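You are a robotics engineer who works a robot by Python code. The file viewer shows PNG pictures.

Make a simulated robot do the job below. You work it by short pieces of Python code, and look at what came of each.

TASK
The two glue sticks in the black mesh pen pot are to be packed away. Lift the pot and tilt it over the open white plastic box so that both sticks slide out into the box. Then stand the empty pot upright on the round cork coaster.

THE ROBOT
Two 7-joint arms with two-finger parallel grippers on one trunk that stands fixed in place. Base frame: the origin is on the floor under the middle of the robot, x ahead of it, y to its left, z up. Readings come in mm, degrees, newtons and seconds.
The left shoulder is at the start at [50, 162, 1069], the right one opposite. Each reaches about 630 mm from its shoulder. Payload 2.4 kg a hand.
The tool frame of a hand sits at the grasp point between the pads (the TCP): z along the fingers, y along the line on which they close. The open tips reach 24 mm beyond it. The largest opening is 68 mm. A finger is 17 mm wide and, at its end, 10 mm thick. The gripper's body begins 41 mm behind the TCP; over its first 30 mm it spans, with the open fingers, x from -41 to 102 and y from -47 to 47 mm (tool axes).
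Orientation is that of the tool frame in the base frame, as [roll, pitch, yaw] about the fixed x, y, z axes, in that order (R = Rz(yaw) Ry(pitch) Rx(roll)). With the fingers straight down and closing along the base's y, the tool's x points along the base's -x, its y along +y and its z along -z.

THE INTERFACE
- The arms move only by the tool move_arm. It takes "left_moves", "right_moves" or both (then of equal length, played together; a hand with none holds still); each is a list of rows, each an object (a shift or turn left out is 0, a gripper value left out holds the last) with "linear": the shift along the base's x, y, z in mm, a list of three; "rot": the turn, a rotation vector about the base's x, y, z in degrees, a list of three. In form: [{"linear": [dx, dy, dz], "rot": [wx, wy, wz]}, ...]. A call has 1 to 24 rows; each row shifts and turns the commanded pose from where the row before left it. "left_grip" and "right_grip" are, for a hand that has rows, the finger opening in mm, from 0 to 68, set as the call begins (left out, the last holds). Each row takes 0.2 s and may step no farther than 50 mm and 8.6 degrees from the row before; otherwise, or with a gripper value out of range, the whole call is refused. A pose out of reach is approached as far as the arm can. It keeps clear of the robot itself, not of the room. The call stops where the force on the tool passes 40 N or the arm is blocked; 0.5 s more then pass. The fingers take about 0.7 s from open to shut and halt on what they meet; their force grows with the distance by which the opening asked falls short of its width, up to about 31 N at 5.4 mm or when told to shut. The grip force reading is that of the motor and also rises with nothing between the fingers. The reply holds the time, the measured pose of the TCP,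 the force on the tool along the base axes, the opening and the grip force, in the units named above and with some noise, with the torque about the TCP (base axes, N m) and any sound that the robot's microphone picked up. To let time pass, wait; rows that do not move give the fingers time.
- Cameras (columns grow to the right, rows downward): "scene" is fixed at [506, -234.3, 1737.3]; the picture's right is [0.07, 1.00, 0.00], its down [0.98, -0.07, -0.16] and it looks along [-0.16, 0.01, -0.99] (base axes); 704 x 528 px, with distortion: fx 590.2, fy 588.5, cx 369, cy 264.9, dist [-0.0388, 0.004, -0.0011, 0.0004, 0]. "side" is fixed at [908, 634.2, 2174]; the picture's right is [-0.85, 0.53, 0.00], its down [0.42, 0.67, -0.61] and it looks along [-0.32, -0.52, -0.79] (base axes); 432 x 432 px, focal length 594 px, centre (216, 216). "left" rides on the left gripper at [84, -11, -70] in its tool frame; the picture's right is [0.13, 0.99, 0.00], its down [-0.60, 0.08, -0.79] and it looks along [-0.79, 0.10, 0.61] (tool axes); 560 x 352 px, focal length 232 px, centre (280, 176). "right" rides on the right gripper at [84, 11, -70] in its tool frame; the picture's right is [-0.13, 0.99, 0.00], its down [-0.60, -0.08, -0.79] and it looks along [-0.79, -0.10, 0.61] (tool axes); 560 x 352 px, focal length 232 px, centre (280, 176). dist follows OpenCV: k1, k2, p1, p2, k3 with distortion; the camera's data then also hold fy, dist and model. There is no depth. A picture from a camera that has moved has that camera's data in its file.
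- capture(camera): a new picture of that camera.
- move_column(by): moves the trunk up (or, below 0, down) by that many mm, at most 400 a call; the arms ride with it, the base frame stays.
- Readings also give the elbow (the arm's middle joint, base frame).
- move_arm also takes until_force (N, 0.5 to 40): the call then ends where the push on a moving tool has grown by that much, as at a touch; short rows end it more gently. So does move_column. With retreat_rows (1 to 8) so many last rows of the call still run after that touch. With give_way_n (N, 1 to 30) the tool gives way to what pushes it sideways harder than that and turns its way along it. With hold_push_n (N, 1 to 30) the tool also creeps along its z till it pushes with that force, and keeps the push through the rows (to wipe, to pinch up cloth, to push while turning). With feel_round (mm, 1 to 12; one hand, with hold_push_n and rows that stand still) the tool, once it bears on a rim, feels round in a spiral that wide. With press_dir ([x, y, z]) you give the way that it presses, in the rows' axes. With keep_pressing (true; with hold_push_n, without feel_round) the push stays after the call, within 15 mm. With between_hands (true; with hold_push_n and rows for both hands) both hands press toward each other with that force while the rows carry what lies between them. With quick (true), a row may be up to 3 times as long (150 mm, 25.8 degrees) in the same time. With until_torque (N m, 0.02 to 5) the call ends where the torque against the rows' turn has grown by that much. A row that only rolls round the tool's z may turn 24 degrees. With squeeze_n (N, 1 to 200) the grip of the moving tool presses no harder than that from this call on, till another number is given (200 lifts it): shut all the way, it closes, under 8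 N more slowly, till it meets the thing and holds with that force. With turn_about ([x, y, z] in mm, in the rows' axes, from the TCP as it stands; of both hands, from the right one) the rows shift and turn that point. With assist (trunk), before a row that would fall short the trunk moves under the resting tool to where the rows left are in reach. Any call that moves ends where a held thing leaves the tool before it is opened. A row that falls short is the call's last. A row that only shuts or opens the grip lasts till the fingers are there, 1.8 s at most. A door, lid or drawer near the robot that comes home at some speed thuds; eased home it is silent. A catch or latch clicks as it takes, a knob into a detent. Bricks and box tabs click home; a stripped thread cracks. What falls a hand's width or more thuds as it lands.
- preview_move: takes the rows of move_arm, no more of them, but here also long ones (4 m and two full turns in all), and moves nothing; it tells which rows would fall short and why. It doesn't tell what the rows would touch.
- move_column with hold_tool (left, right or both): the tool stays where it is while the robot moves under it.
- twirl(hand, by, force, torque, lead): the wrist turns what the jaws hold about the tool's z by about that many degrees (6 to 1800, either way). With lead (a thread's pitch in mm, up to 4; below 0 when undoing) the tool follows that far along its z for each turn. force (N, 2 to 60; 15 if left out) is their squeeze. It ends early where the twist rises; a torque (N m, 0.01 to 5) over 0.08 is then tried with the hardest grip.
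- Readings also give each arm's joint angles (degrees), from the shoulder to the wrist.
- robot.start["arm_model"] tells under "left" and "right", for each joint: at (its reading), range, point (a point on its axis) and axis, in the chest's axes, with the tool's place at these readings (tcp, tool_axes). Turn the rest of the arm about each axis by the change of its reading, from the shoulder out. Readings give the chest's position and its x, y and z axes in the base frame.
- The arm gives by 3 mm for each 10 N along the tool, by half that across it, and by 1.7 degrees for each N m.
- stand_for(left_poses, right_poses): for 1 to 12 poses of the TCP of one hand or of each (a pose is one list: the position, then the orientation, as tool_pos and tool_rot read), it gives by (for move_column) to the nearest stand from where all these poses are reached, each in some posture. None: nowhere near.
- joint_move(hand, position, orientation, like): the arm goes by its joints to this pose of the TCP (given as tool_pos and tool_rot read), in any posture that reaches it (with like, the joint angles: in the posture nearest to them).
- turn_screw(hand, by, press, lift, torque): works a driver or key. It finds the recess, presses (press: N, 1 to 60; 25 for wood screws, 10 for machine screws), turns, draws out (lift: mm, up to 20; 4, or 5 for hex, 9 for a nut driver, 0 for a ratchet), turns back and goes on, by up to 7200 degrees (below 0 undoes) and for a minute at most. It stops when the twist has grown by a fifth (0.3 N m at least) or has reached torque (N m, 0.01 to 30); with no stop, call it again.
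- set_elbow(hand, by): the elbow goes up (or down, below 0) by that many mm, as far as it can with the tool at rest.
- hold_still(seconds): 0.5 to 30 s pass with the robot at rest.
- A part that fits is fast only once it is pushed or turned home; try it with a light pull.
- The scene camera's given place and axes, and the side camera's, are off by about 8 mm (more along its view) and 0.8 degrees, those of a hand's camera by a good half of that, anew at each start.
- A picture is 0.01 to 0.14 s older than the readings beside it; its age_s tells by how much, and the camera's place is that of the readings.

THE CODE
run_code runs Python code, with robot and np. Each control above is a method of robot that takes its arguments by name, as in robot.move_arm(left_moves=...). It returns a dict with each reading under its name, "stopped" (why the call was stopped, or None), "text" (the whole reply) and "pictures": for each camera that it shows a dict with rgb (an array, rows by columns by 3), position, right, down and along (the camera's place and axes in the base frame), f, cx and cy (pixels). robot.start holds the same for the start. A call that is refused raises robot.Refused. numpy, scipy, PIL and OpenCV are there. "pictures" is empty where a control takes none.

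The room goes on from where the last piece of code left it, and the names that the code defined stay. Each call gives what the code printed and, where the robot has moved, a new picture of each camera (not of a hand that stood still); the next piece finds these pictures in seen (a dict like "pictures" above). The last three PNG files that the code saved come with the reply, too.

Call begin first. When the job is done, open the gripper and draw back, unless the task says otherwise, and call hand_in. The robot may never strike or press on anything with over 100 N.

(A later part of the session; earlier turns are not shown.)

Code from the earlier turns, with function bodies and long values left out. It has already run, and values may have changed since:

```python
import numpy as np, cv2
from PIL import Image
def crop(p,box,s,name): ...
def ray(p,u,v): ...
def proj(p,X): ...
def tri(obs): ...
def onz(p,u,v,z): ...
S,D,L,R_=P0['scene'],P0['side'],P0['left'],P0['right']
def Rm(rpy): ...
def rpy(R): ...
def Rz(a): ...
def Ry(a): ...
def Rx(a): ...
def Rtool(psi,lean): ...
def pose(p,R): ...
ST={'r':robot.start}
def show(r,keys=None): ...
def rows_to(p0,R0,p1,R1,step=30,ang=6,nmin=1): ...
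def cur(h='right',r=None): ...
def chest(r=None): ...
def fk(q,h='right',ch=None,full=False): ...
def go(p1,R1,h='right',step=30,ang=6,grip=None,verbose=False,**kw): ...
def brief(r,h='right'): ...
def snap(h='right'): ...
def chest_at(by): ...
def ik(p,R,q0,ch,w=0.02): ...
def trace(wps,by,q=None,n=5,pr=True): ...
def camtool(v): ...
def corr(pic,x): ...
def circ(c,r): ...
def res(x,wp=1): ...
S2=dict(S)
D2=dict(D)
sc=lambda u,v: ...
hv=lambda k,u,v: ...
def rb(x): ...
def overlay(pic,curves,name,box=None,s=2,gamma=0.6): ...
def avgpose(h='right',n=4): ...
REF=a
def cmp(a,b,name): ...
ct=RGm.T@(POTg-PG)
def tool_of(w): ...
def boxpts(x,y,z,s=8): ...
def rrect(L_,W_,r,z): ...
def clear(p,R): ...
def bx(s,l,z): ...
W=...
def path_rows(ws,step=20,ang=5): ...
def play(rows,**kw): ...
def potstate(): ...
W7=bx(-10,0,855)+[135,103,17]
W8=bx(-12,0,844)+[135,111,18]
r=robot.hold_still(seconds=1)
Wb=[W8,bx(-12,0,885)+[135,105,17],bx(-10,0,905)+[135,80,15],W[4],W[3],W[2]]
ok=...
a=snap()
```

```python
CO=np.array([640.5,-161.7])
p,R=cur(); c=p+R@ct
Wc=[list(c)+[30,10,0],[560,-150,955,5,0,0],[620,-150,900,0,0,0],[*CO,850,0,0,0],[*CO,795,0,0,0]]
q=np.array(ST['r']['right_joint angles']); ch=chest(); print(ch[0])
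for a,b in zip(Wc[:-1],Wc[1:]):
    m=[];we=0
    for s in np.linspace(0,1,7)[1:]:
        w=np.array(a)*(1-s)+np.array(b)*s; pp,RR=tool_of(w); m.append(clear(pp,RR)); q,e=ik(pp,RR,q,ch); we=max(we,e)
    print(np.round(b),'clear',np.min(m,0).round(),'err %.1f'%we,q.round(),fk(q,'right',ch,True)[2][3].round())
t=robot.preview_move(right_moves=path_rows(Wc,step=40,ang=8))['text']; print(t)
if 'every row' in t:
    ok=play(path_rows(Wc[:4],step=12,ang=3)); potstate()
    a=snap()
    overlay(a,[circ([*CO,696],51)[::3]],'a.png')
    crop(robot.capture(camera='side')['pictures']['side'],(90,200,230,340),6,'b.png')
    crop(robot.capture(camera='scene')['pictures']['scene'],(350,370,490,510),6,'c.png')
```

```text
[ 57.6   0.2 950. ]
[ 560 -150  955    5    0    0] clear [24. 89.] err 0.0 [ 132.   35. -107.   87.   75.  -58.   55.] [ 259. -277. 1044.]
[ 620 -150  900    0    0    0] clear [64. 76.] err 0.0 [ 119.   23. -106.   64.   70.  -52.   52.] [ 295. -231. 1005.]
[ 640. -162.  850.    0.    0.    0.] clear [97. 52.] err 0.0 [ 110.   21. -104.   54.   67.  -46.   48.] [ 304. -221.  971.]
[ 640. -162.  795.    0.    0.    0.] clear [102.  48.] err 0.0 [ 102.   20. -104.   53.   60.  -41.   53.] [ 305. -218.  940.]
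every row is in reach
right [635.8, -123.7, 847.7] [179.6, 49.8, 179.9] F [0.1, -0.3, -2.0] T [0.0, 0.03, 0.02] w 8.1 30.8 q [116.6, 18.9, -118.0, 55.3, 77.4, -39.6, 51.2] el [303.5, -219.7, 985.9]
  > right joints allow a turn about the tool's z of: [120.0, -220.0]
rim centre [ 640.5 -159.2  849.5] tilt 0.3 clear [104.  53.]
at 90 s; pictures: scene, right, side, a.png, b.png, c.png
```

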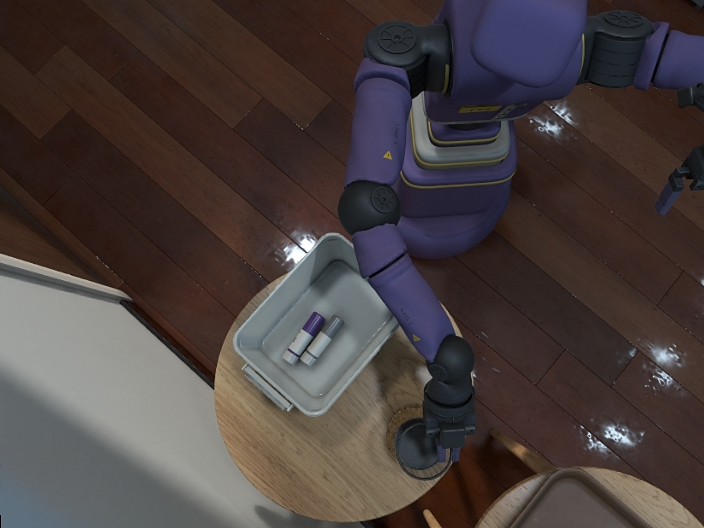

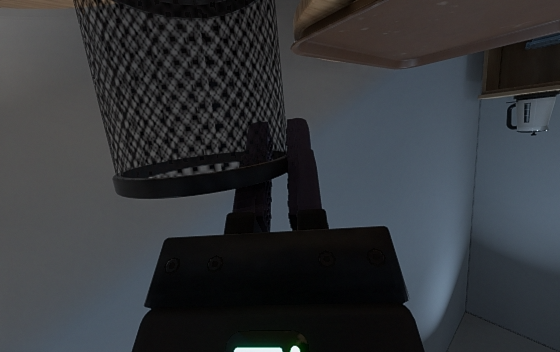

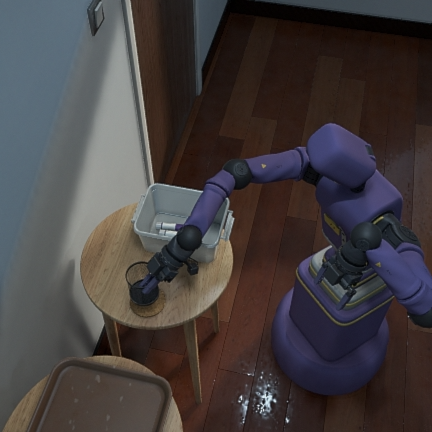

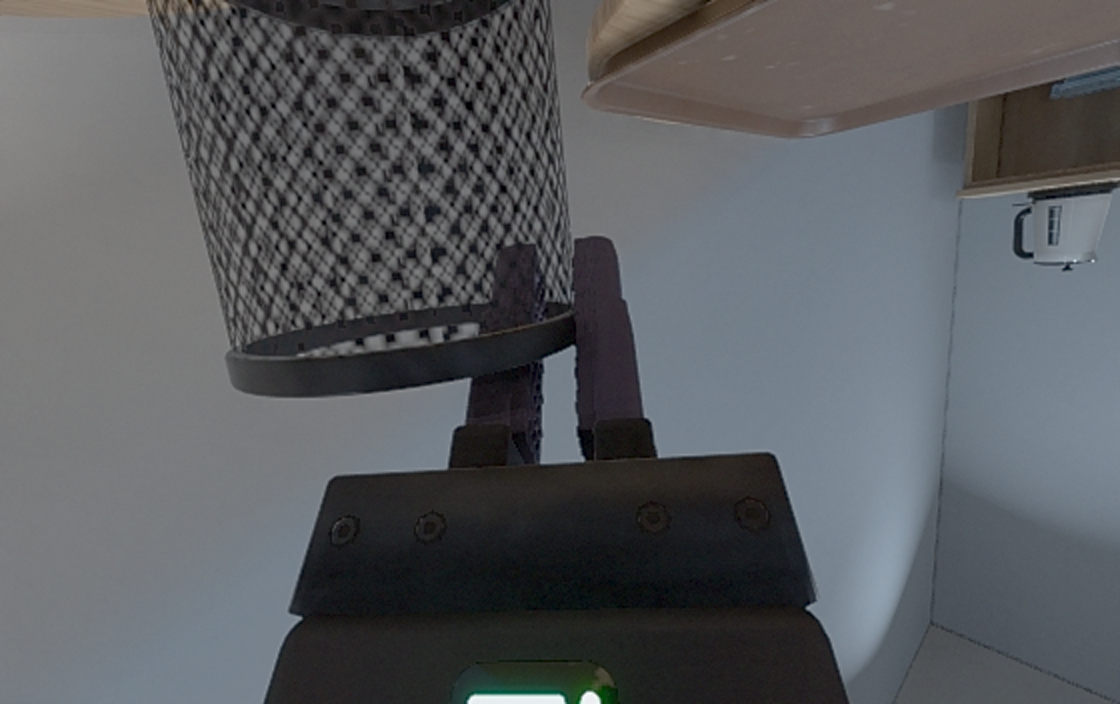

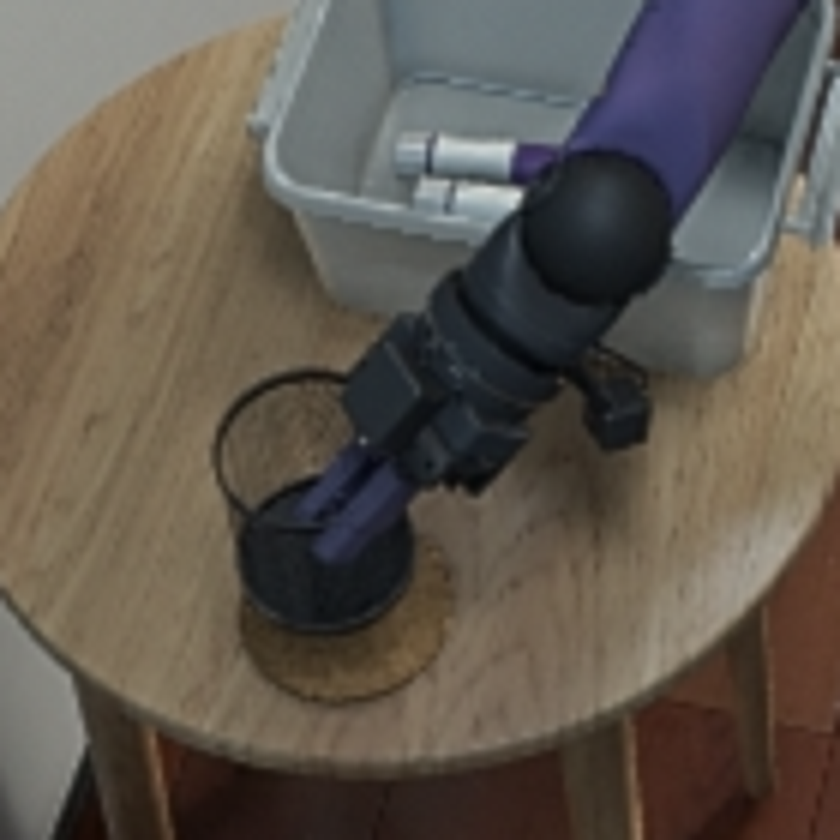

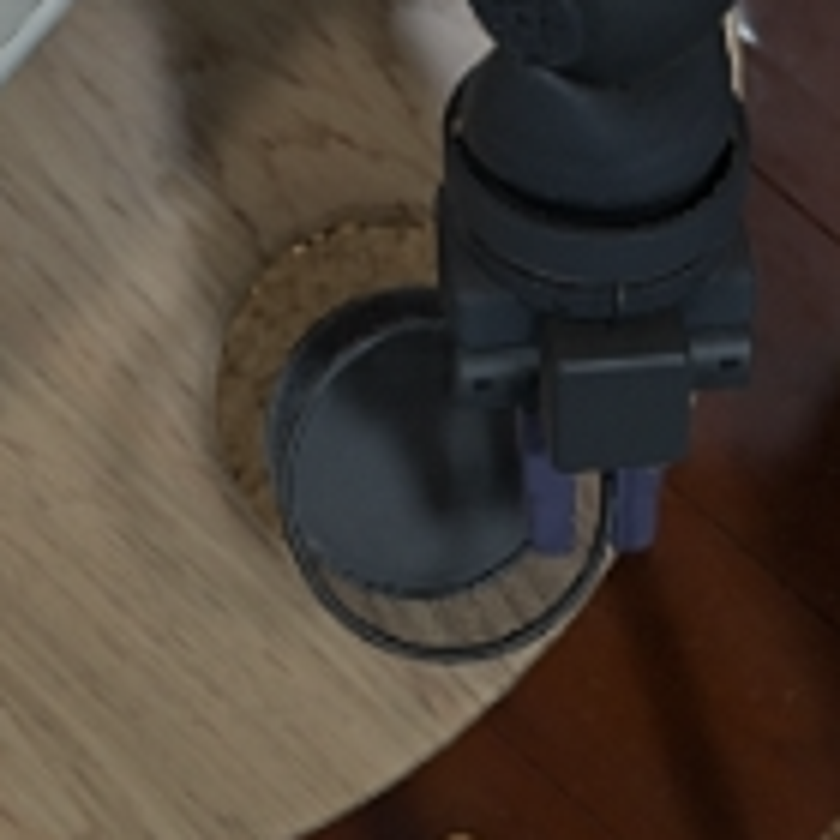

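```python
for z0 in (696,):
    print(onz(S2,415.5,436.5,z0).round(1), onz(S2,419.7,444.2,z0+48).round(1), onz(S2,350+448/6,370+489/6,z0+48+100).round(1))
    print(onz(D2,147.8,301,z0).round(1), onz(D2,90+327/6,200+554/6,z0+52).round(1))
p,R=cur(); c=p+R@ct
ok=play(rows_to(p,R,p+[-2,-3,-37],R,step=5),until_force=4); potstate()
crop(robot.capture(camera='side')['pictures']['side'],(110,250,190,330),10,'b.png')
crop(robot.capture(camera='scene')['pictures']['scene'],(370,390,470,490),9,'c.png')
```

```text
[ 639.1 -162.7  696. ] [ 645.7 -160.2  744. ] [ 642.8 -161.2  844. ]
[ 636.9 -163.2  696. ] [ 641.6 -163.4  748. ]
right [635.7, -128.4, 812.8] [179.6, 49.8, 179.9] F [0.8, 0.2, -1.3] T [0.05, -0.02, -0.02] w 8.1 31.3 q [112.4, 18.7, -121.0, 55.2, 72.9, -34.9, 56.6] el [303.7, -215.5, 975.7]
  > right joints allow a turn about the tool's z of: [120.0, -230.0]
rim centre [ 640.4 -163.9  814.6] tilt 0.3 clear [100.  48.]
at 92 s; pictures: scene, right, side, b.png, c.png
```

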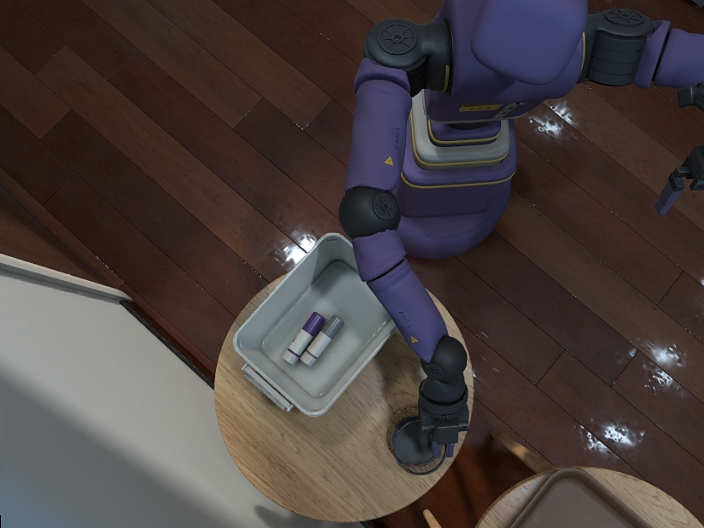

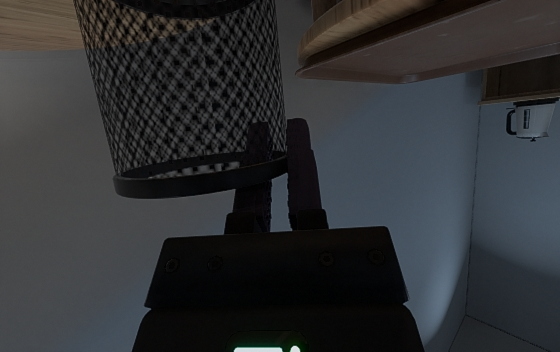

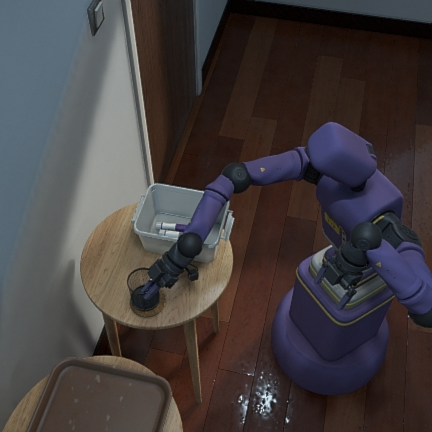

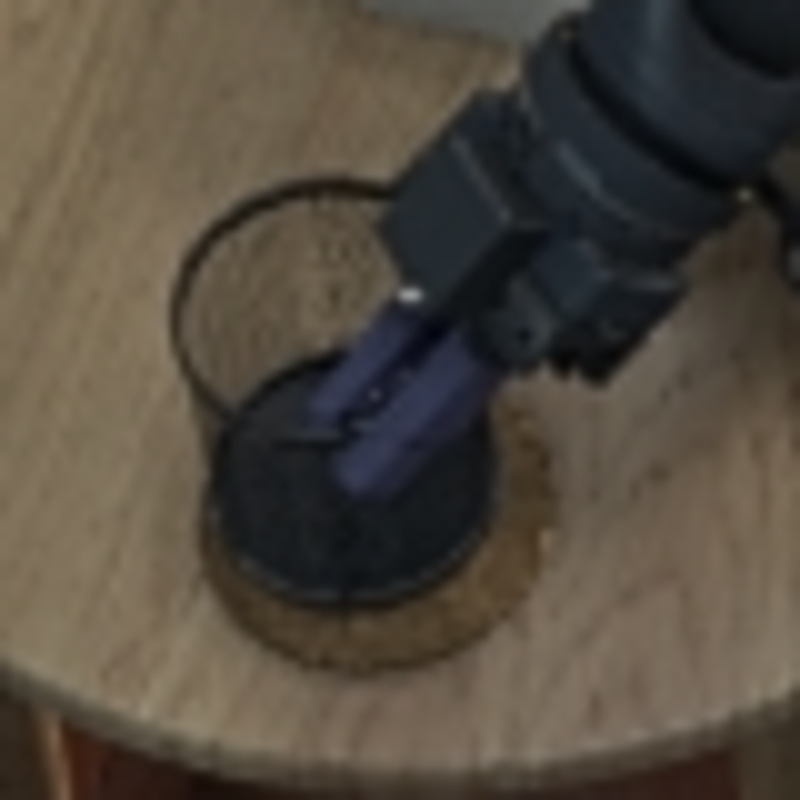

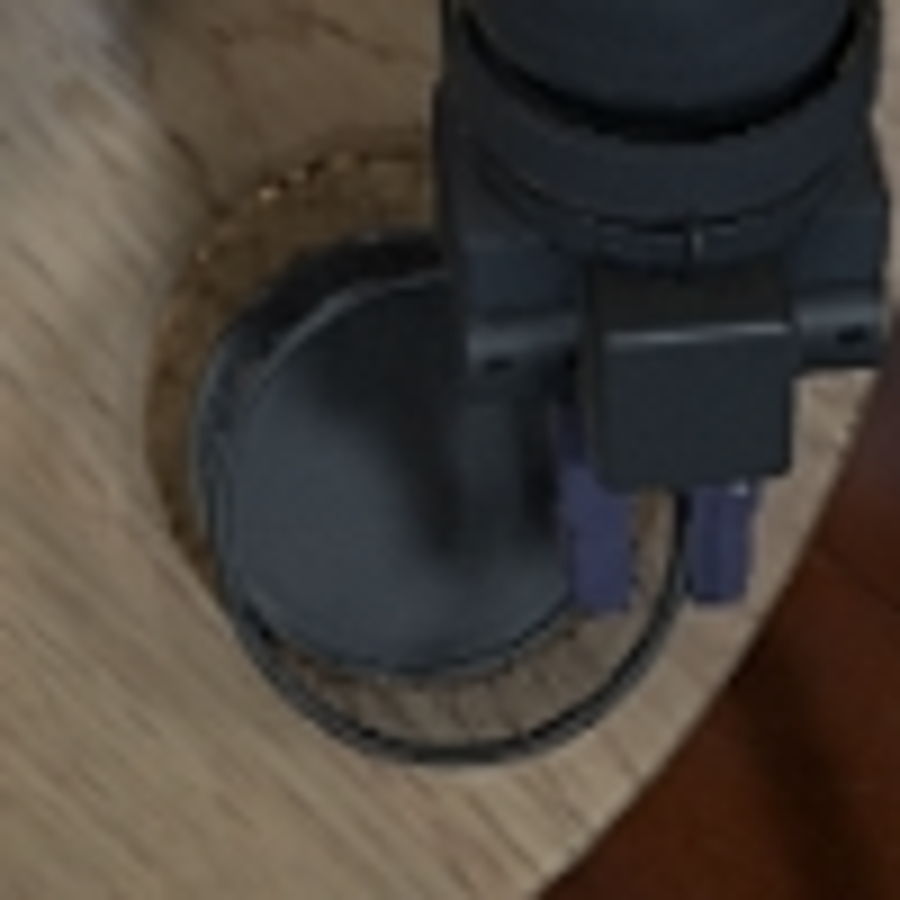

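```python
play([{'linear':[-1.2,0.7,-1],'rot':[0,0.6,0]}]*2); potstate()
r=robot.move_arm(right_moves=[{'linear':[0,0,-1.2]}]*18,until_force=2.5); ST['r']=r; brief(r); print(r['stopped']); potstate()
r=robot.hold_still(seconds=1); ST['r']=r; brief(r)
a=snap(); cmp(REF,a,'a.png')
crop(robot.capture(camera='side')['pictures']['side'],(110,250,190,330),10,'b.png')
crop(robot.capture(camera='scene')['pictures']['scene'],(370,390,470,490),9,'c.png')
```

```text
right [632.4, -126.1, 809.7] [179.4, 48.6, 179.8] F [0.2, -0.2, -0.6] T [0.01, -0.03, 0.0] w 8.1 30.8 q [112.2, 18.7, -120.6, 55.5, 73.8, -35.7, 55.9] el [303.3, -217.3, 973.8]
  > right joints allow a turn about the tool's z of: [120.0, -230.0]
rim centre [ 637.2 -161.6  811.3] tilt 1.5 clear [100.  47.]
right [633.1, -125.4, 802.2] [179.6, 48.7, 180.0] F [0.5, 0.1, 0.2] T [-0.04, -0.06, -0.03] w 8.1 30.9 q [111.2, 18.5, -120.7, 55.1, 72.4, -35.1, 57.0] el [307.0, -217.7, 970.1]
  > right joints allow a turn about the tool's z of: [120.0, -230.0]
  > stopped in row 9 (right hand): the force on the tool changed by as much as was asked; the commanded pose now lies on the row's line, as far along as the tool got
stopped in row 9 (right hand): the force on the tool changed by as much as was asked; the commanded pose now lies on the row's line, as far along as the tool got
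rim centre [ 637.9 -160.9  803.9] tilt 1.3 clear [102.  51.]
right [632.4, -125.9, 802.4] [179.6, 48.7, 180.0] F [0.2, -0.3, -0.1] T [-0.02, -0.02, 0.0] w 8.1 31.3 q [111.2, 18.4, -120.7, 55.1, 72.5, -35.2, 57.0] el [299.7, -218.1, 971.0]
at 97 s; pictures: scene, right, side, a.png, b.png, c.png
```

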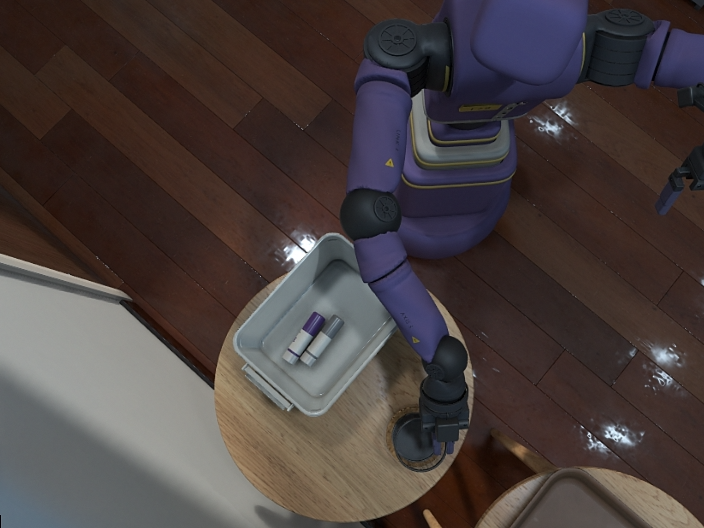

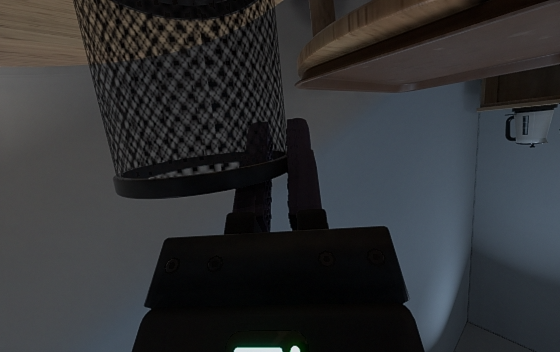

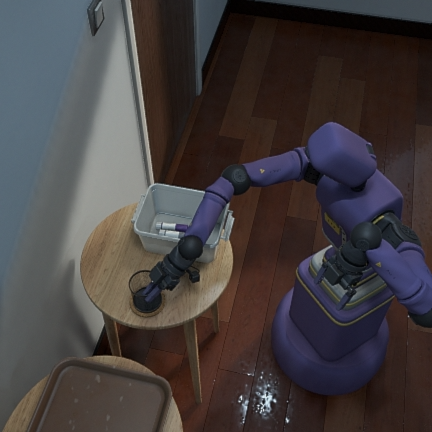

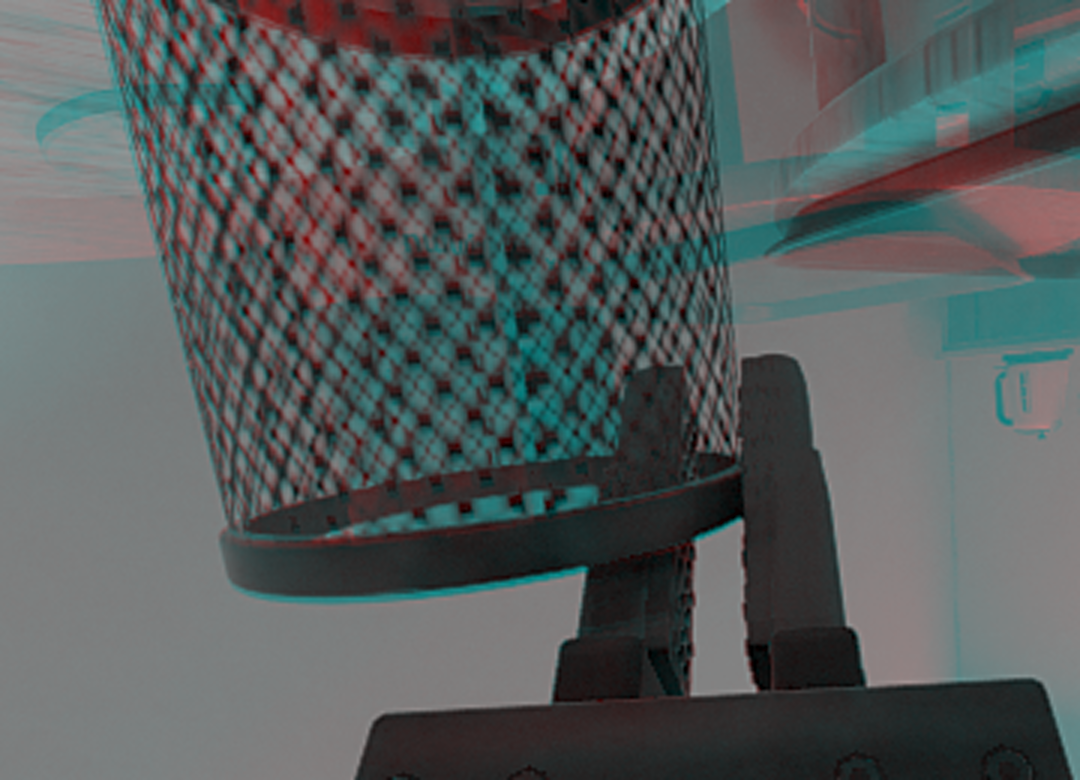

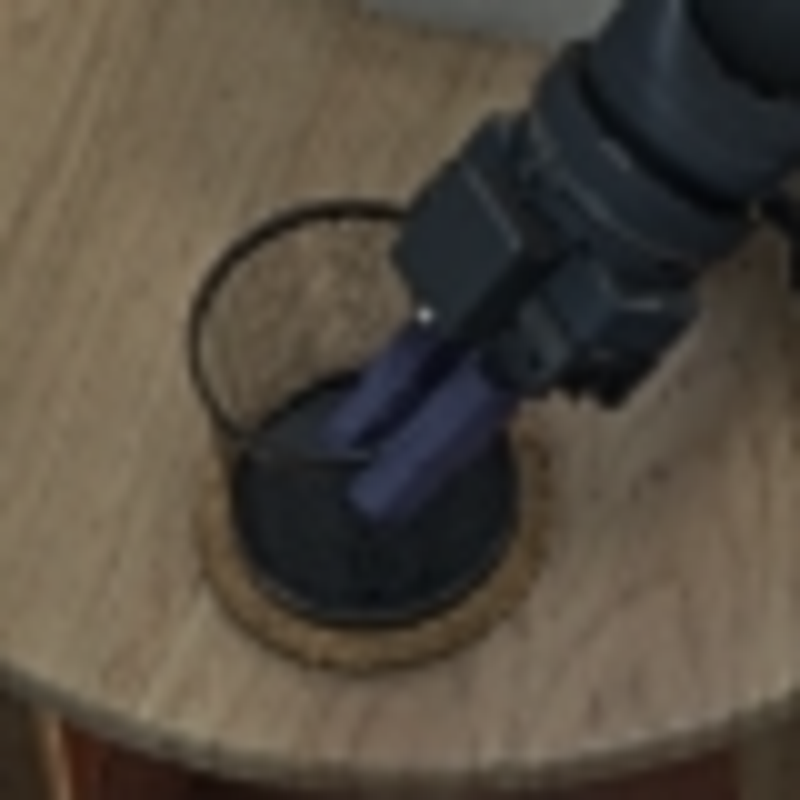

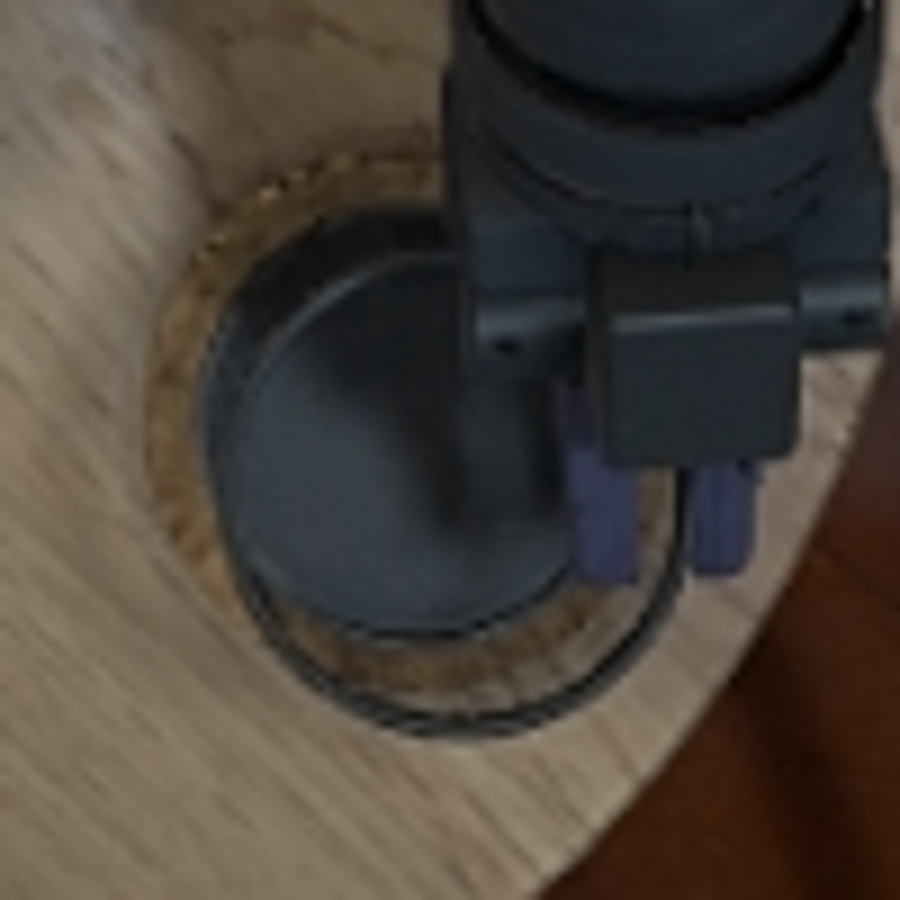

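```python
r=robot.move_arm(right_moves=[{'linear':[0,0,0]}]*4,right_grip=14); ST['r']=r; brief(r)
r=robot.move_arm(right_moves=[{'linear':[0,0,0]}]*4,right_grip=28); ST['r']=r; brief(r)
a=snap(); cmp(REF,a,'a.png')
ok=play([{'linear':[0,0,4]}]*10+[{'linear':[-2,0,10]}]*4,until_force=4)
crop(robot.capture(camera='side')['pictures']['side'],(110,250,190,330),10,'b.png')
crop(robot.capture(camera='scene')['pictures']['scene'],(370,390,470,490),9,'c.png')
```

```text
right [632.1, -126.5, 802.0] [179.5, 48.6, 179.8] F [-0.6, -0.1, -0.8] T [0.03, -0.02, 0.03] w 14.1 0.0 q [111.1, 18.4, -120.6, 55.0, 72.5, -35.2, 56.9] el [306.0, -214.5, 970.5]
  > right joints allow a turn about the tool's z of: [120.0, -230.0]
right [632.0, -126.7, 802.1] [179.6, 48.5, 179.9] F [-0.2, -0.2, 0.2] T [-0.03, 0.0, 0.01] w 28.2 0.0 q [111.1, 18.4, -120.6, 55.0, 72.7, -35.2, 56.7] el [305.4, -214.2, 971.7]
  > right joints allow a turn about the tool's z of: [120.0, -230.0]
right [621.8, -125.7, 884.1] [179.6, 48.5, 180.0] F [1.2, 0.0, 0.2] T [-0.02, 0.0, 0.0] w 28.2 0.0 q [120.7, 21.7, -114.8, 60.3, 78.7, -45.6, 49.6] el [292.3, -226.3, 1008.5]
  > right joints allow a turn about the tool's z of: [120.0, -220.0]
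at 104 s; pictures: scene, right, side, a.png, b.png, c.png
```

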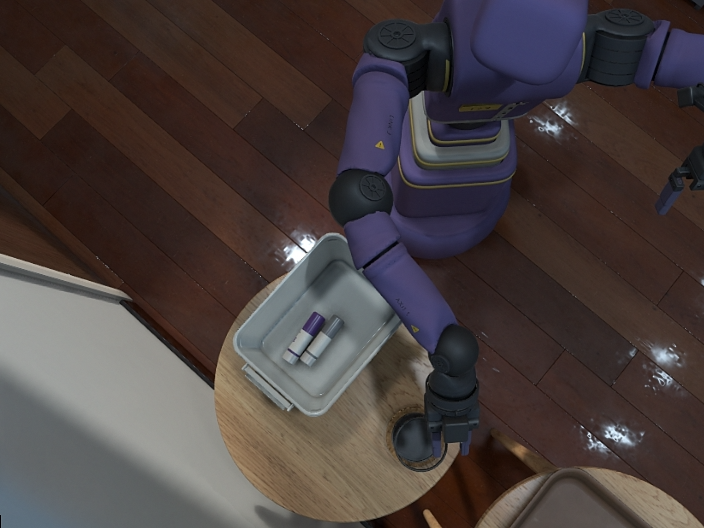

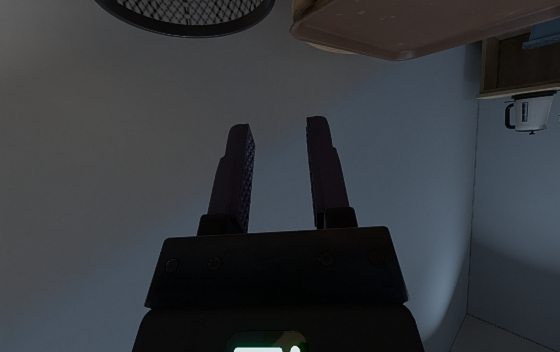

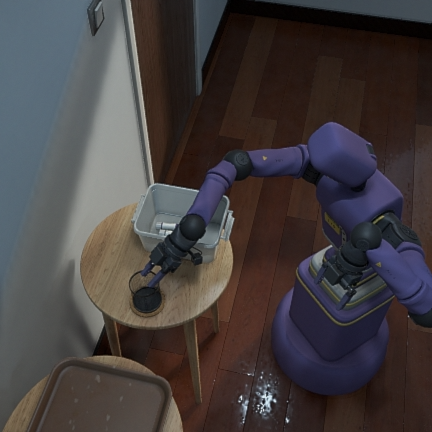

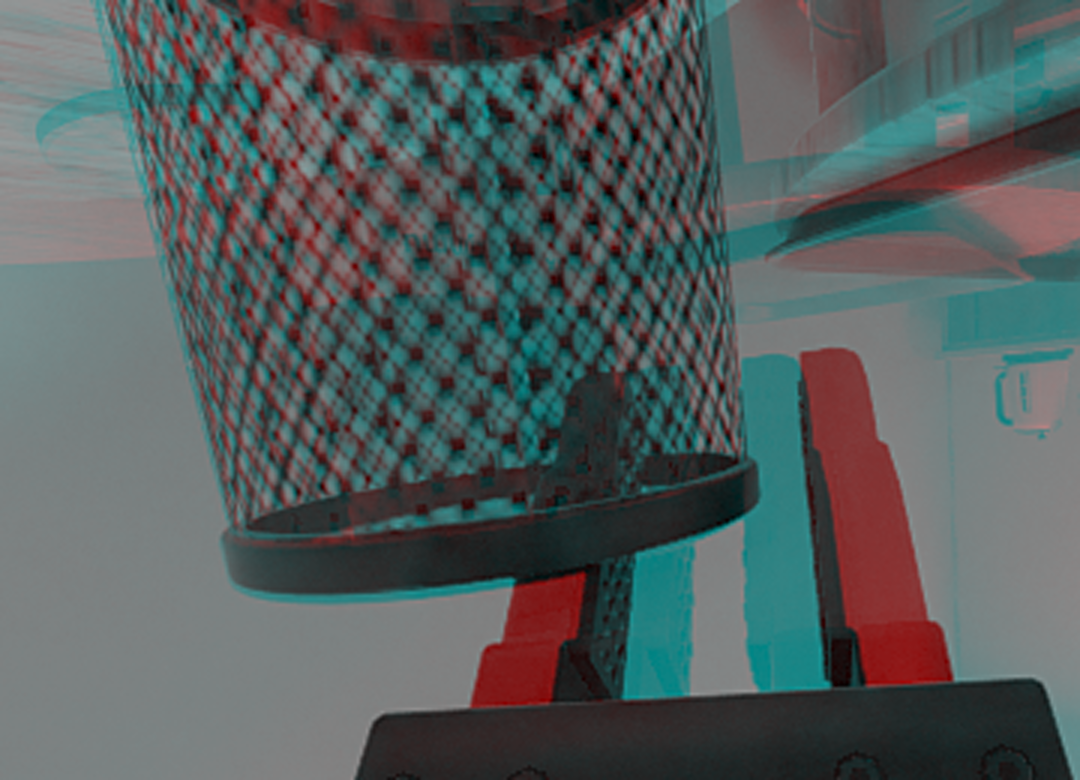

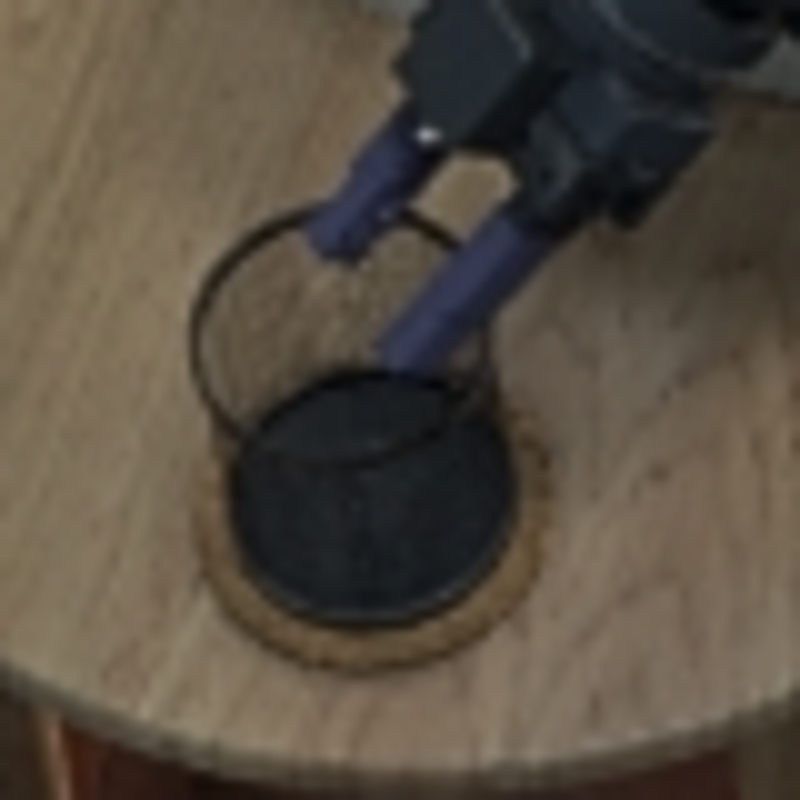

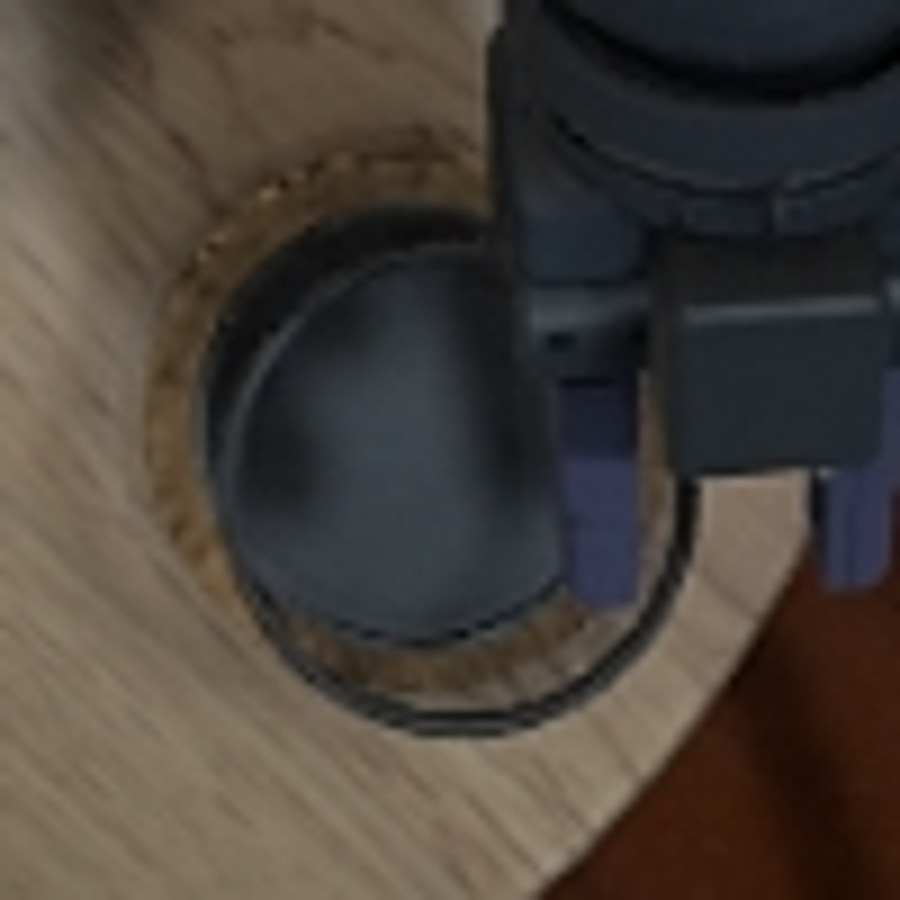

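```python
go([570,-130,980],Rtool(0,45),step=20,grip=68)
go([440,-170,1030],Rtool(0,25),step=20,ang=4)
r=robot.move_column(by=100); ST['r']=r; brief(r)
r=robot.hold_still(seconds=2); ST['r']=r
s=robot.capture(camera='scene')['pictures']['scene']
crop(s,(200,220,500,528),3,'a.png')
crop(robot.capture(camera='side')['pictures']['side'],(70,170,250,350),5,'b.png')
f=lambda p:cv2.cvtColor(p['rgb'],cv2.COLOR_RGB2GRAY)
Image.fromarray(cv2.resize(np.dstack([f(S),f(s),f(s)])[220:528,200:500],None,fx=3,fy=3,interpolation=cv2.INTER_CUBIC)).save('c.png')
```

```text
right [571.7, -130.4, 979.1] [-179.9, 45.1, -179.9] F [0.0, -1.2, 1.1] T [-0.03, 0.02, 0.03] w 67.9 0.0 q [135.6, 27.7, -110.9, 70.9, 87.9, -61.6, 45.8] el [266.7, -249.7, 1062.2]
  > right joints allow a turn about the tool's z of: [120.0, -210.0]
right [440.7, -171.3, 1027.7] [-179.8, 24.9, 179.9] F [0.3, -0.3, 0.0] T [0.0, 0.02, 0.0] w 67.9 0.0 q [152.7, 40.5, -108.3, 85.5, 108.7, -90.4, 42.1] el [205.3, -296.9, 1095.0]
  > right joints allow a turn about the tool's z of: [140.0, -210.0]
right [441.9, -168.8, 1129.4] [-179.7, 25.4, 179.9] F [-0.7, -0.6, -0.4] T [0.02, 0.01, 0.02] w 67.9 0.0 q [118.3, 36.1, -62.8, 79.8, 80.7, -113.0, 40.9] el [243.4, -285.4, 1130.6]
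at 112 s; pictures: scene, right, left, side, a.png, b.png, c.png
```

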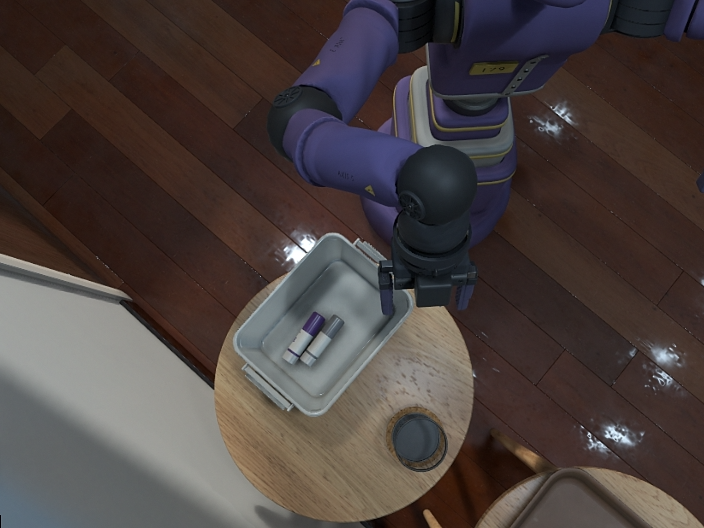

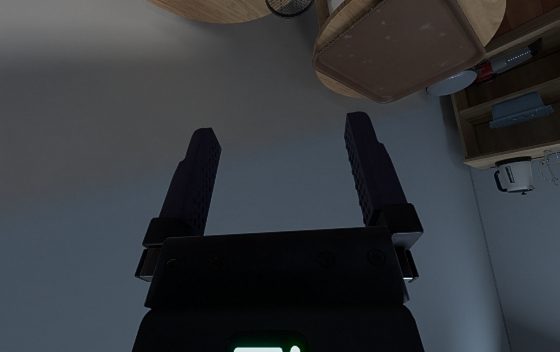

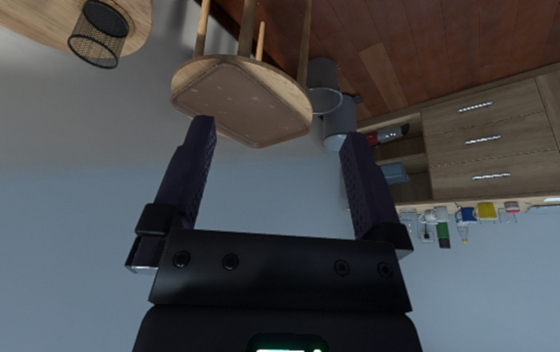

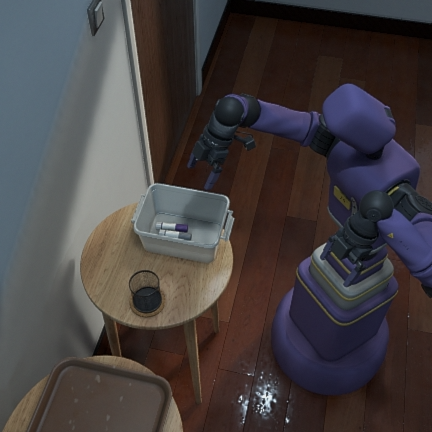

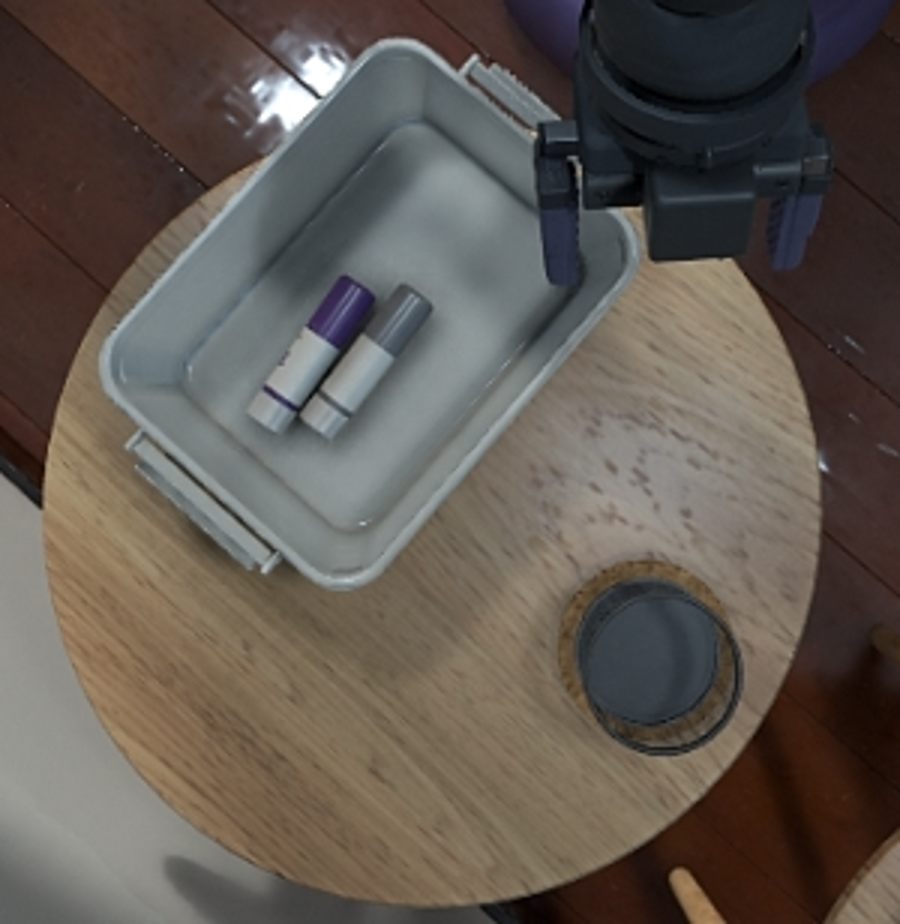

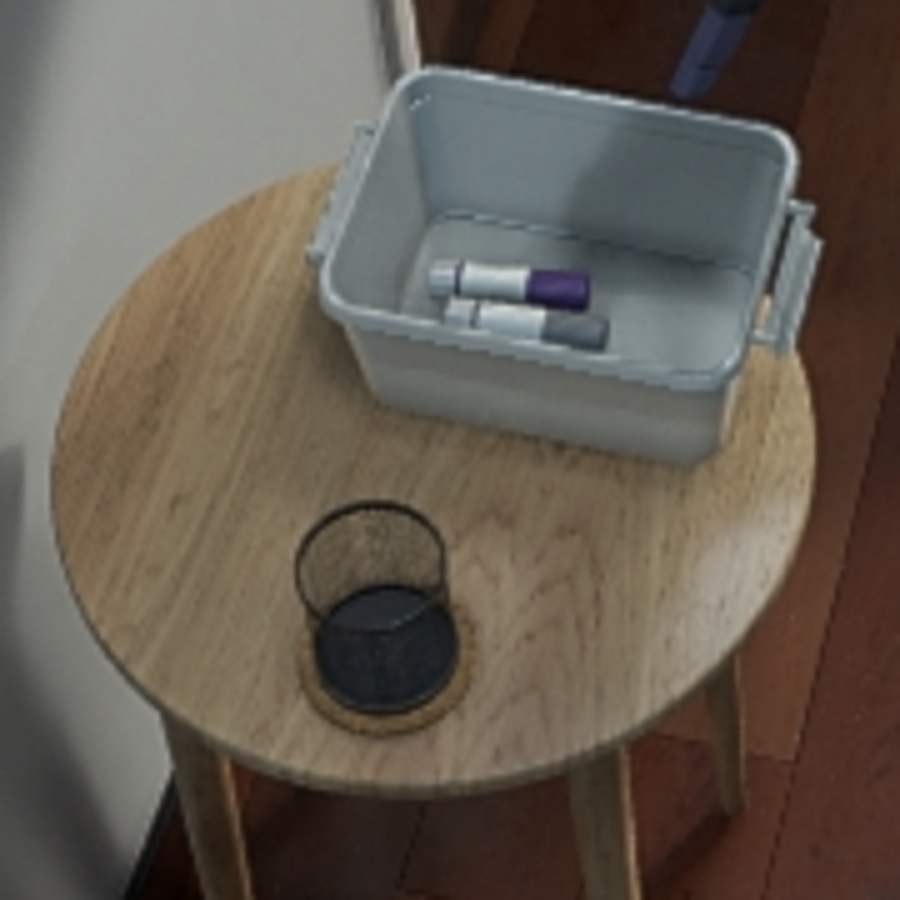

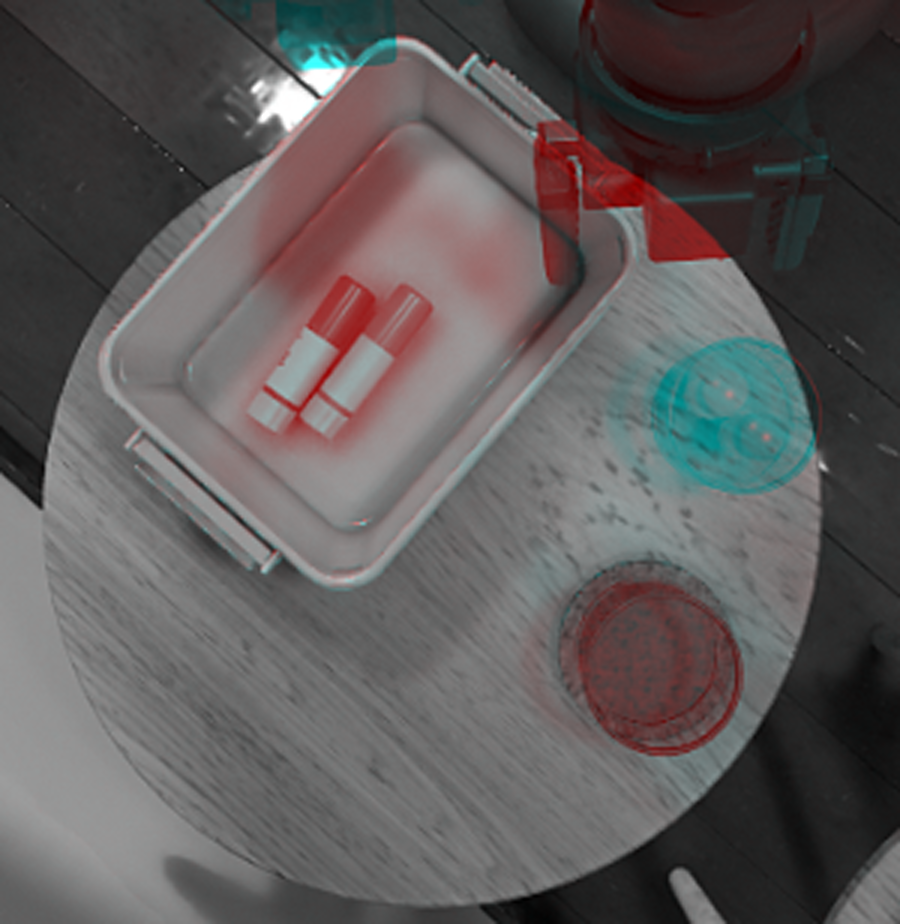

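Request:
hand_in()

```text
Handed in.
```

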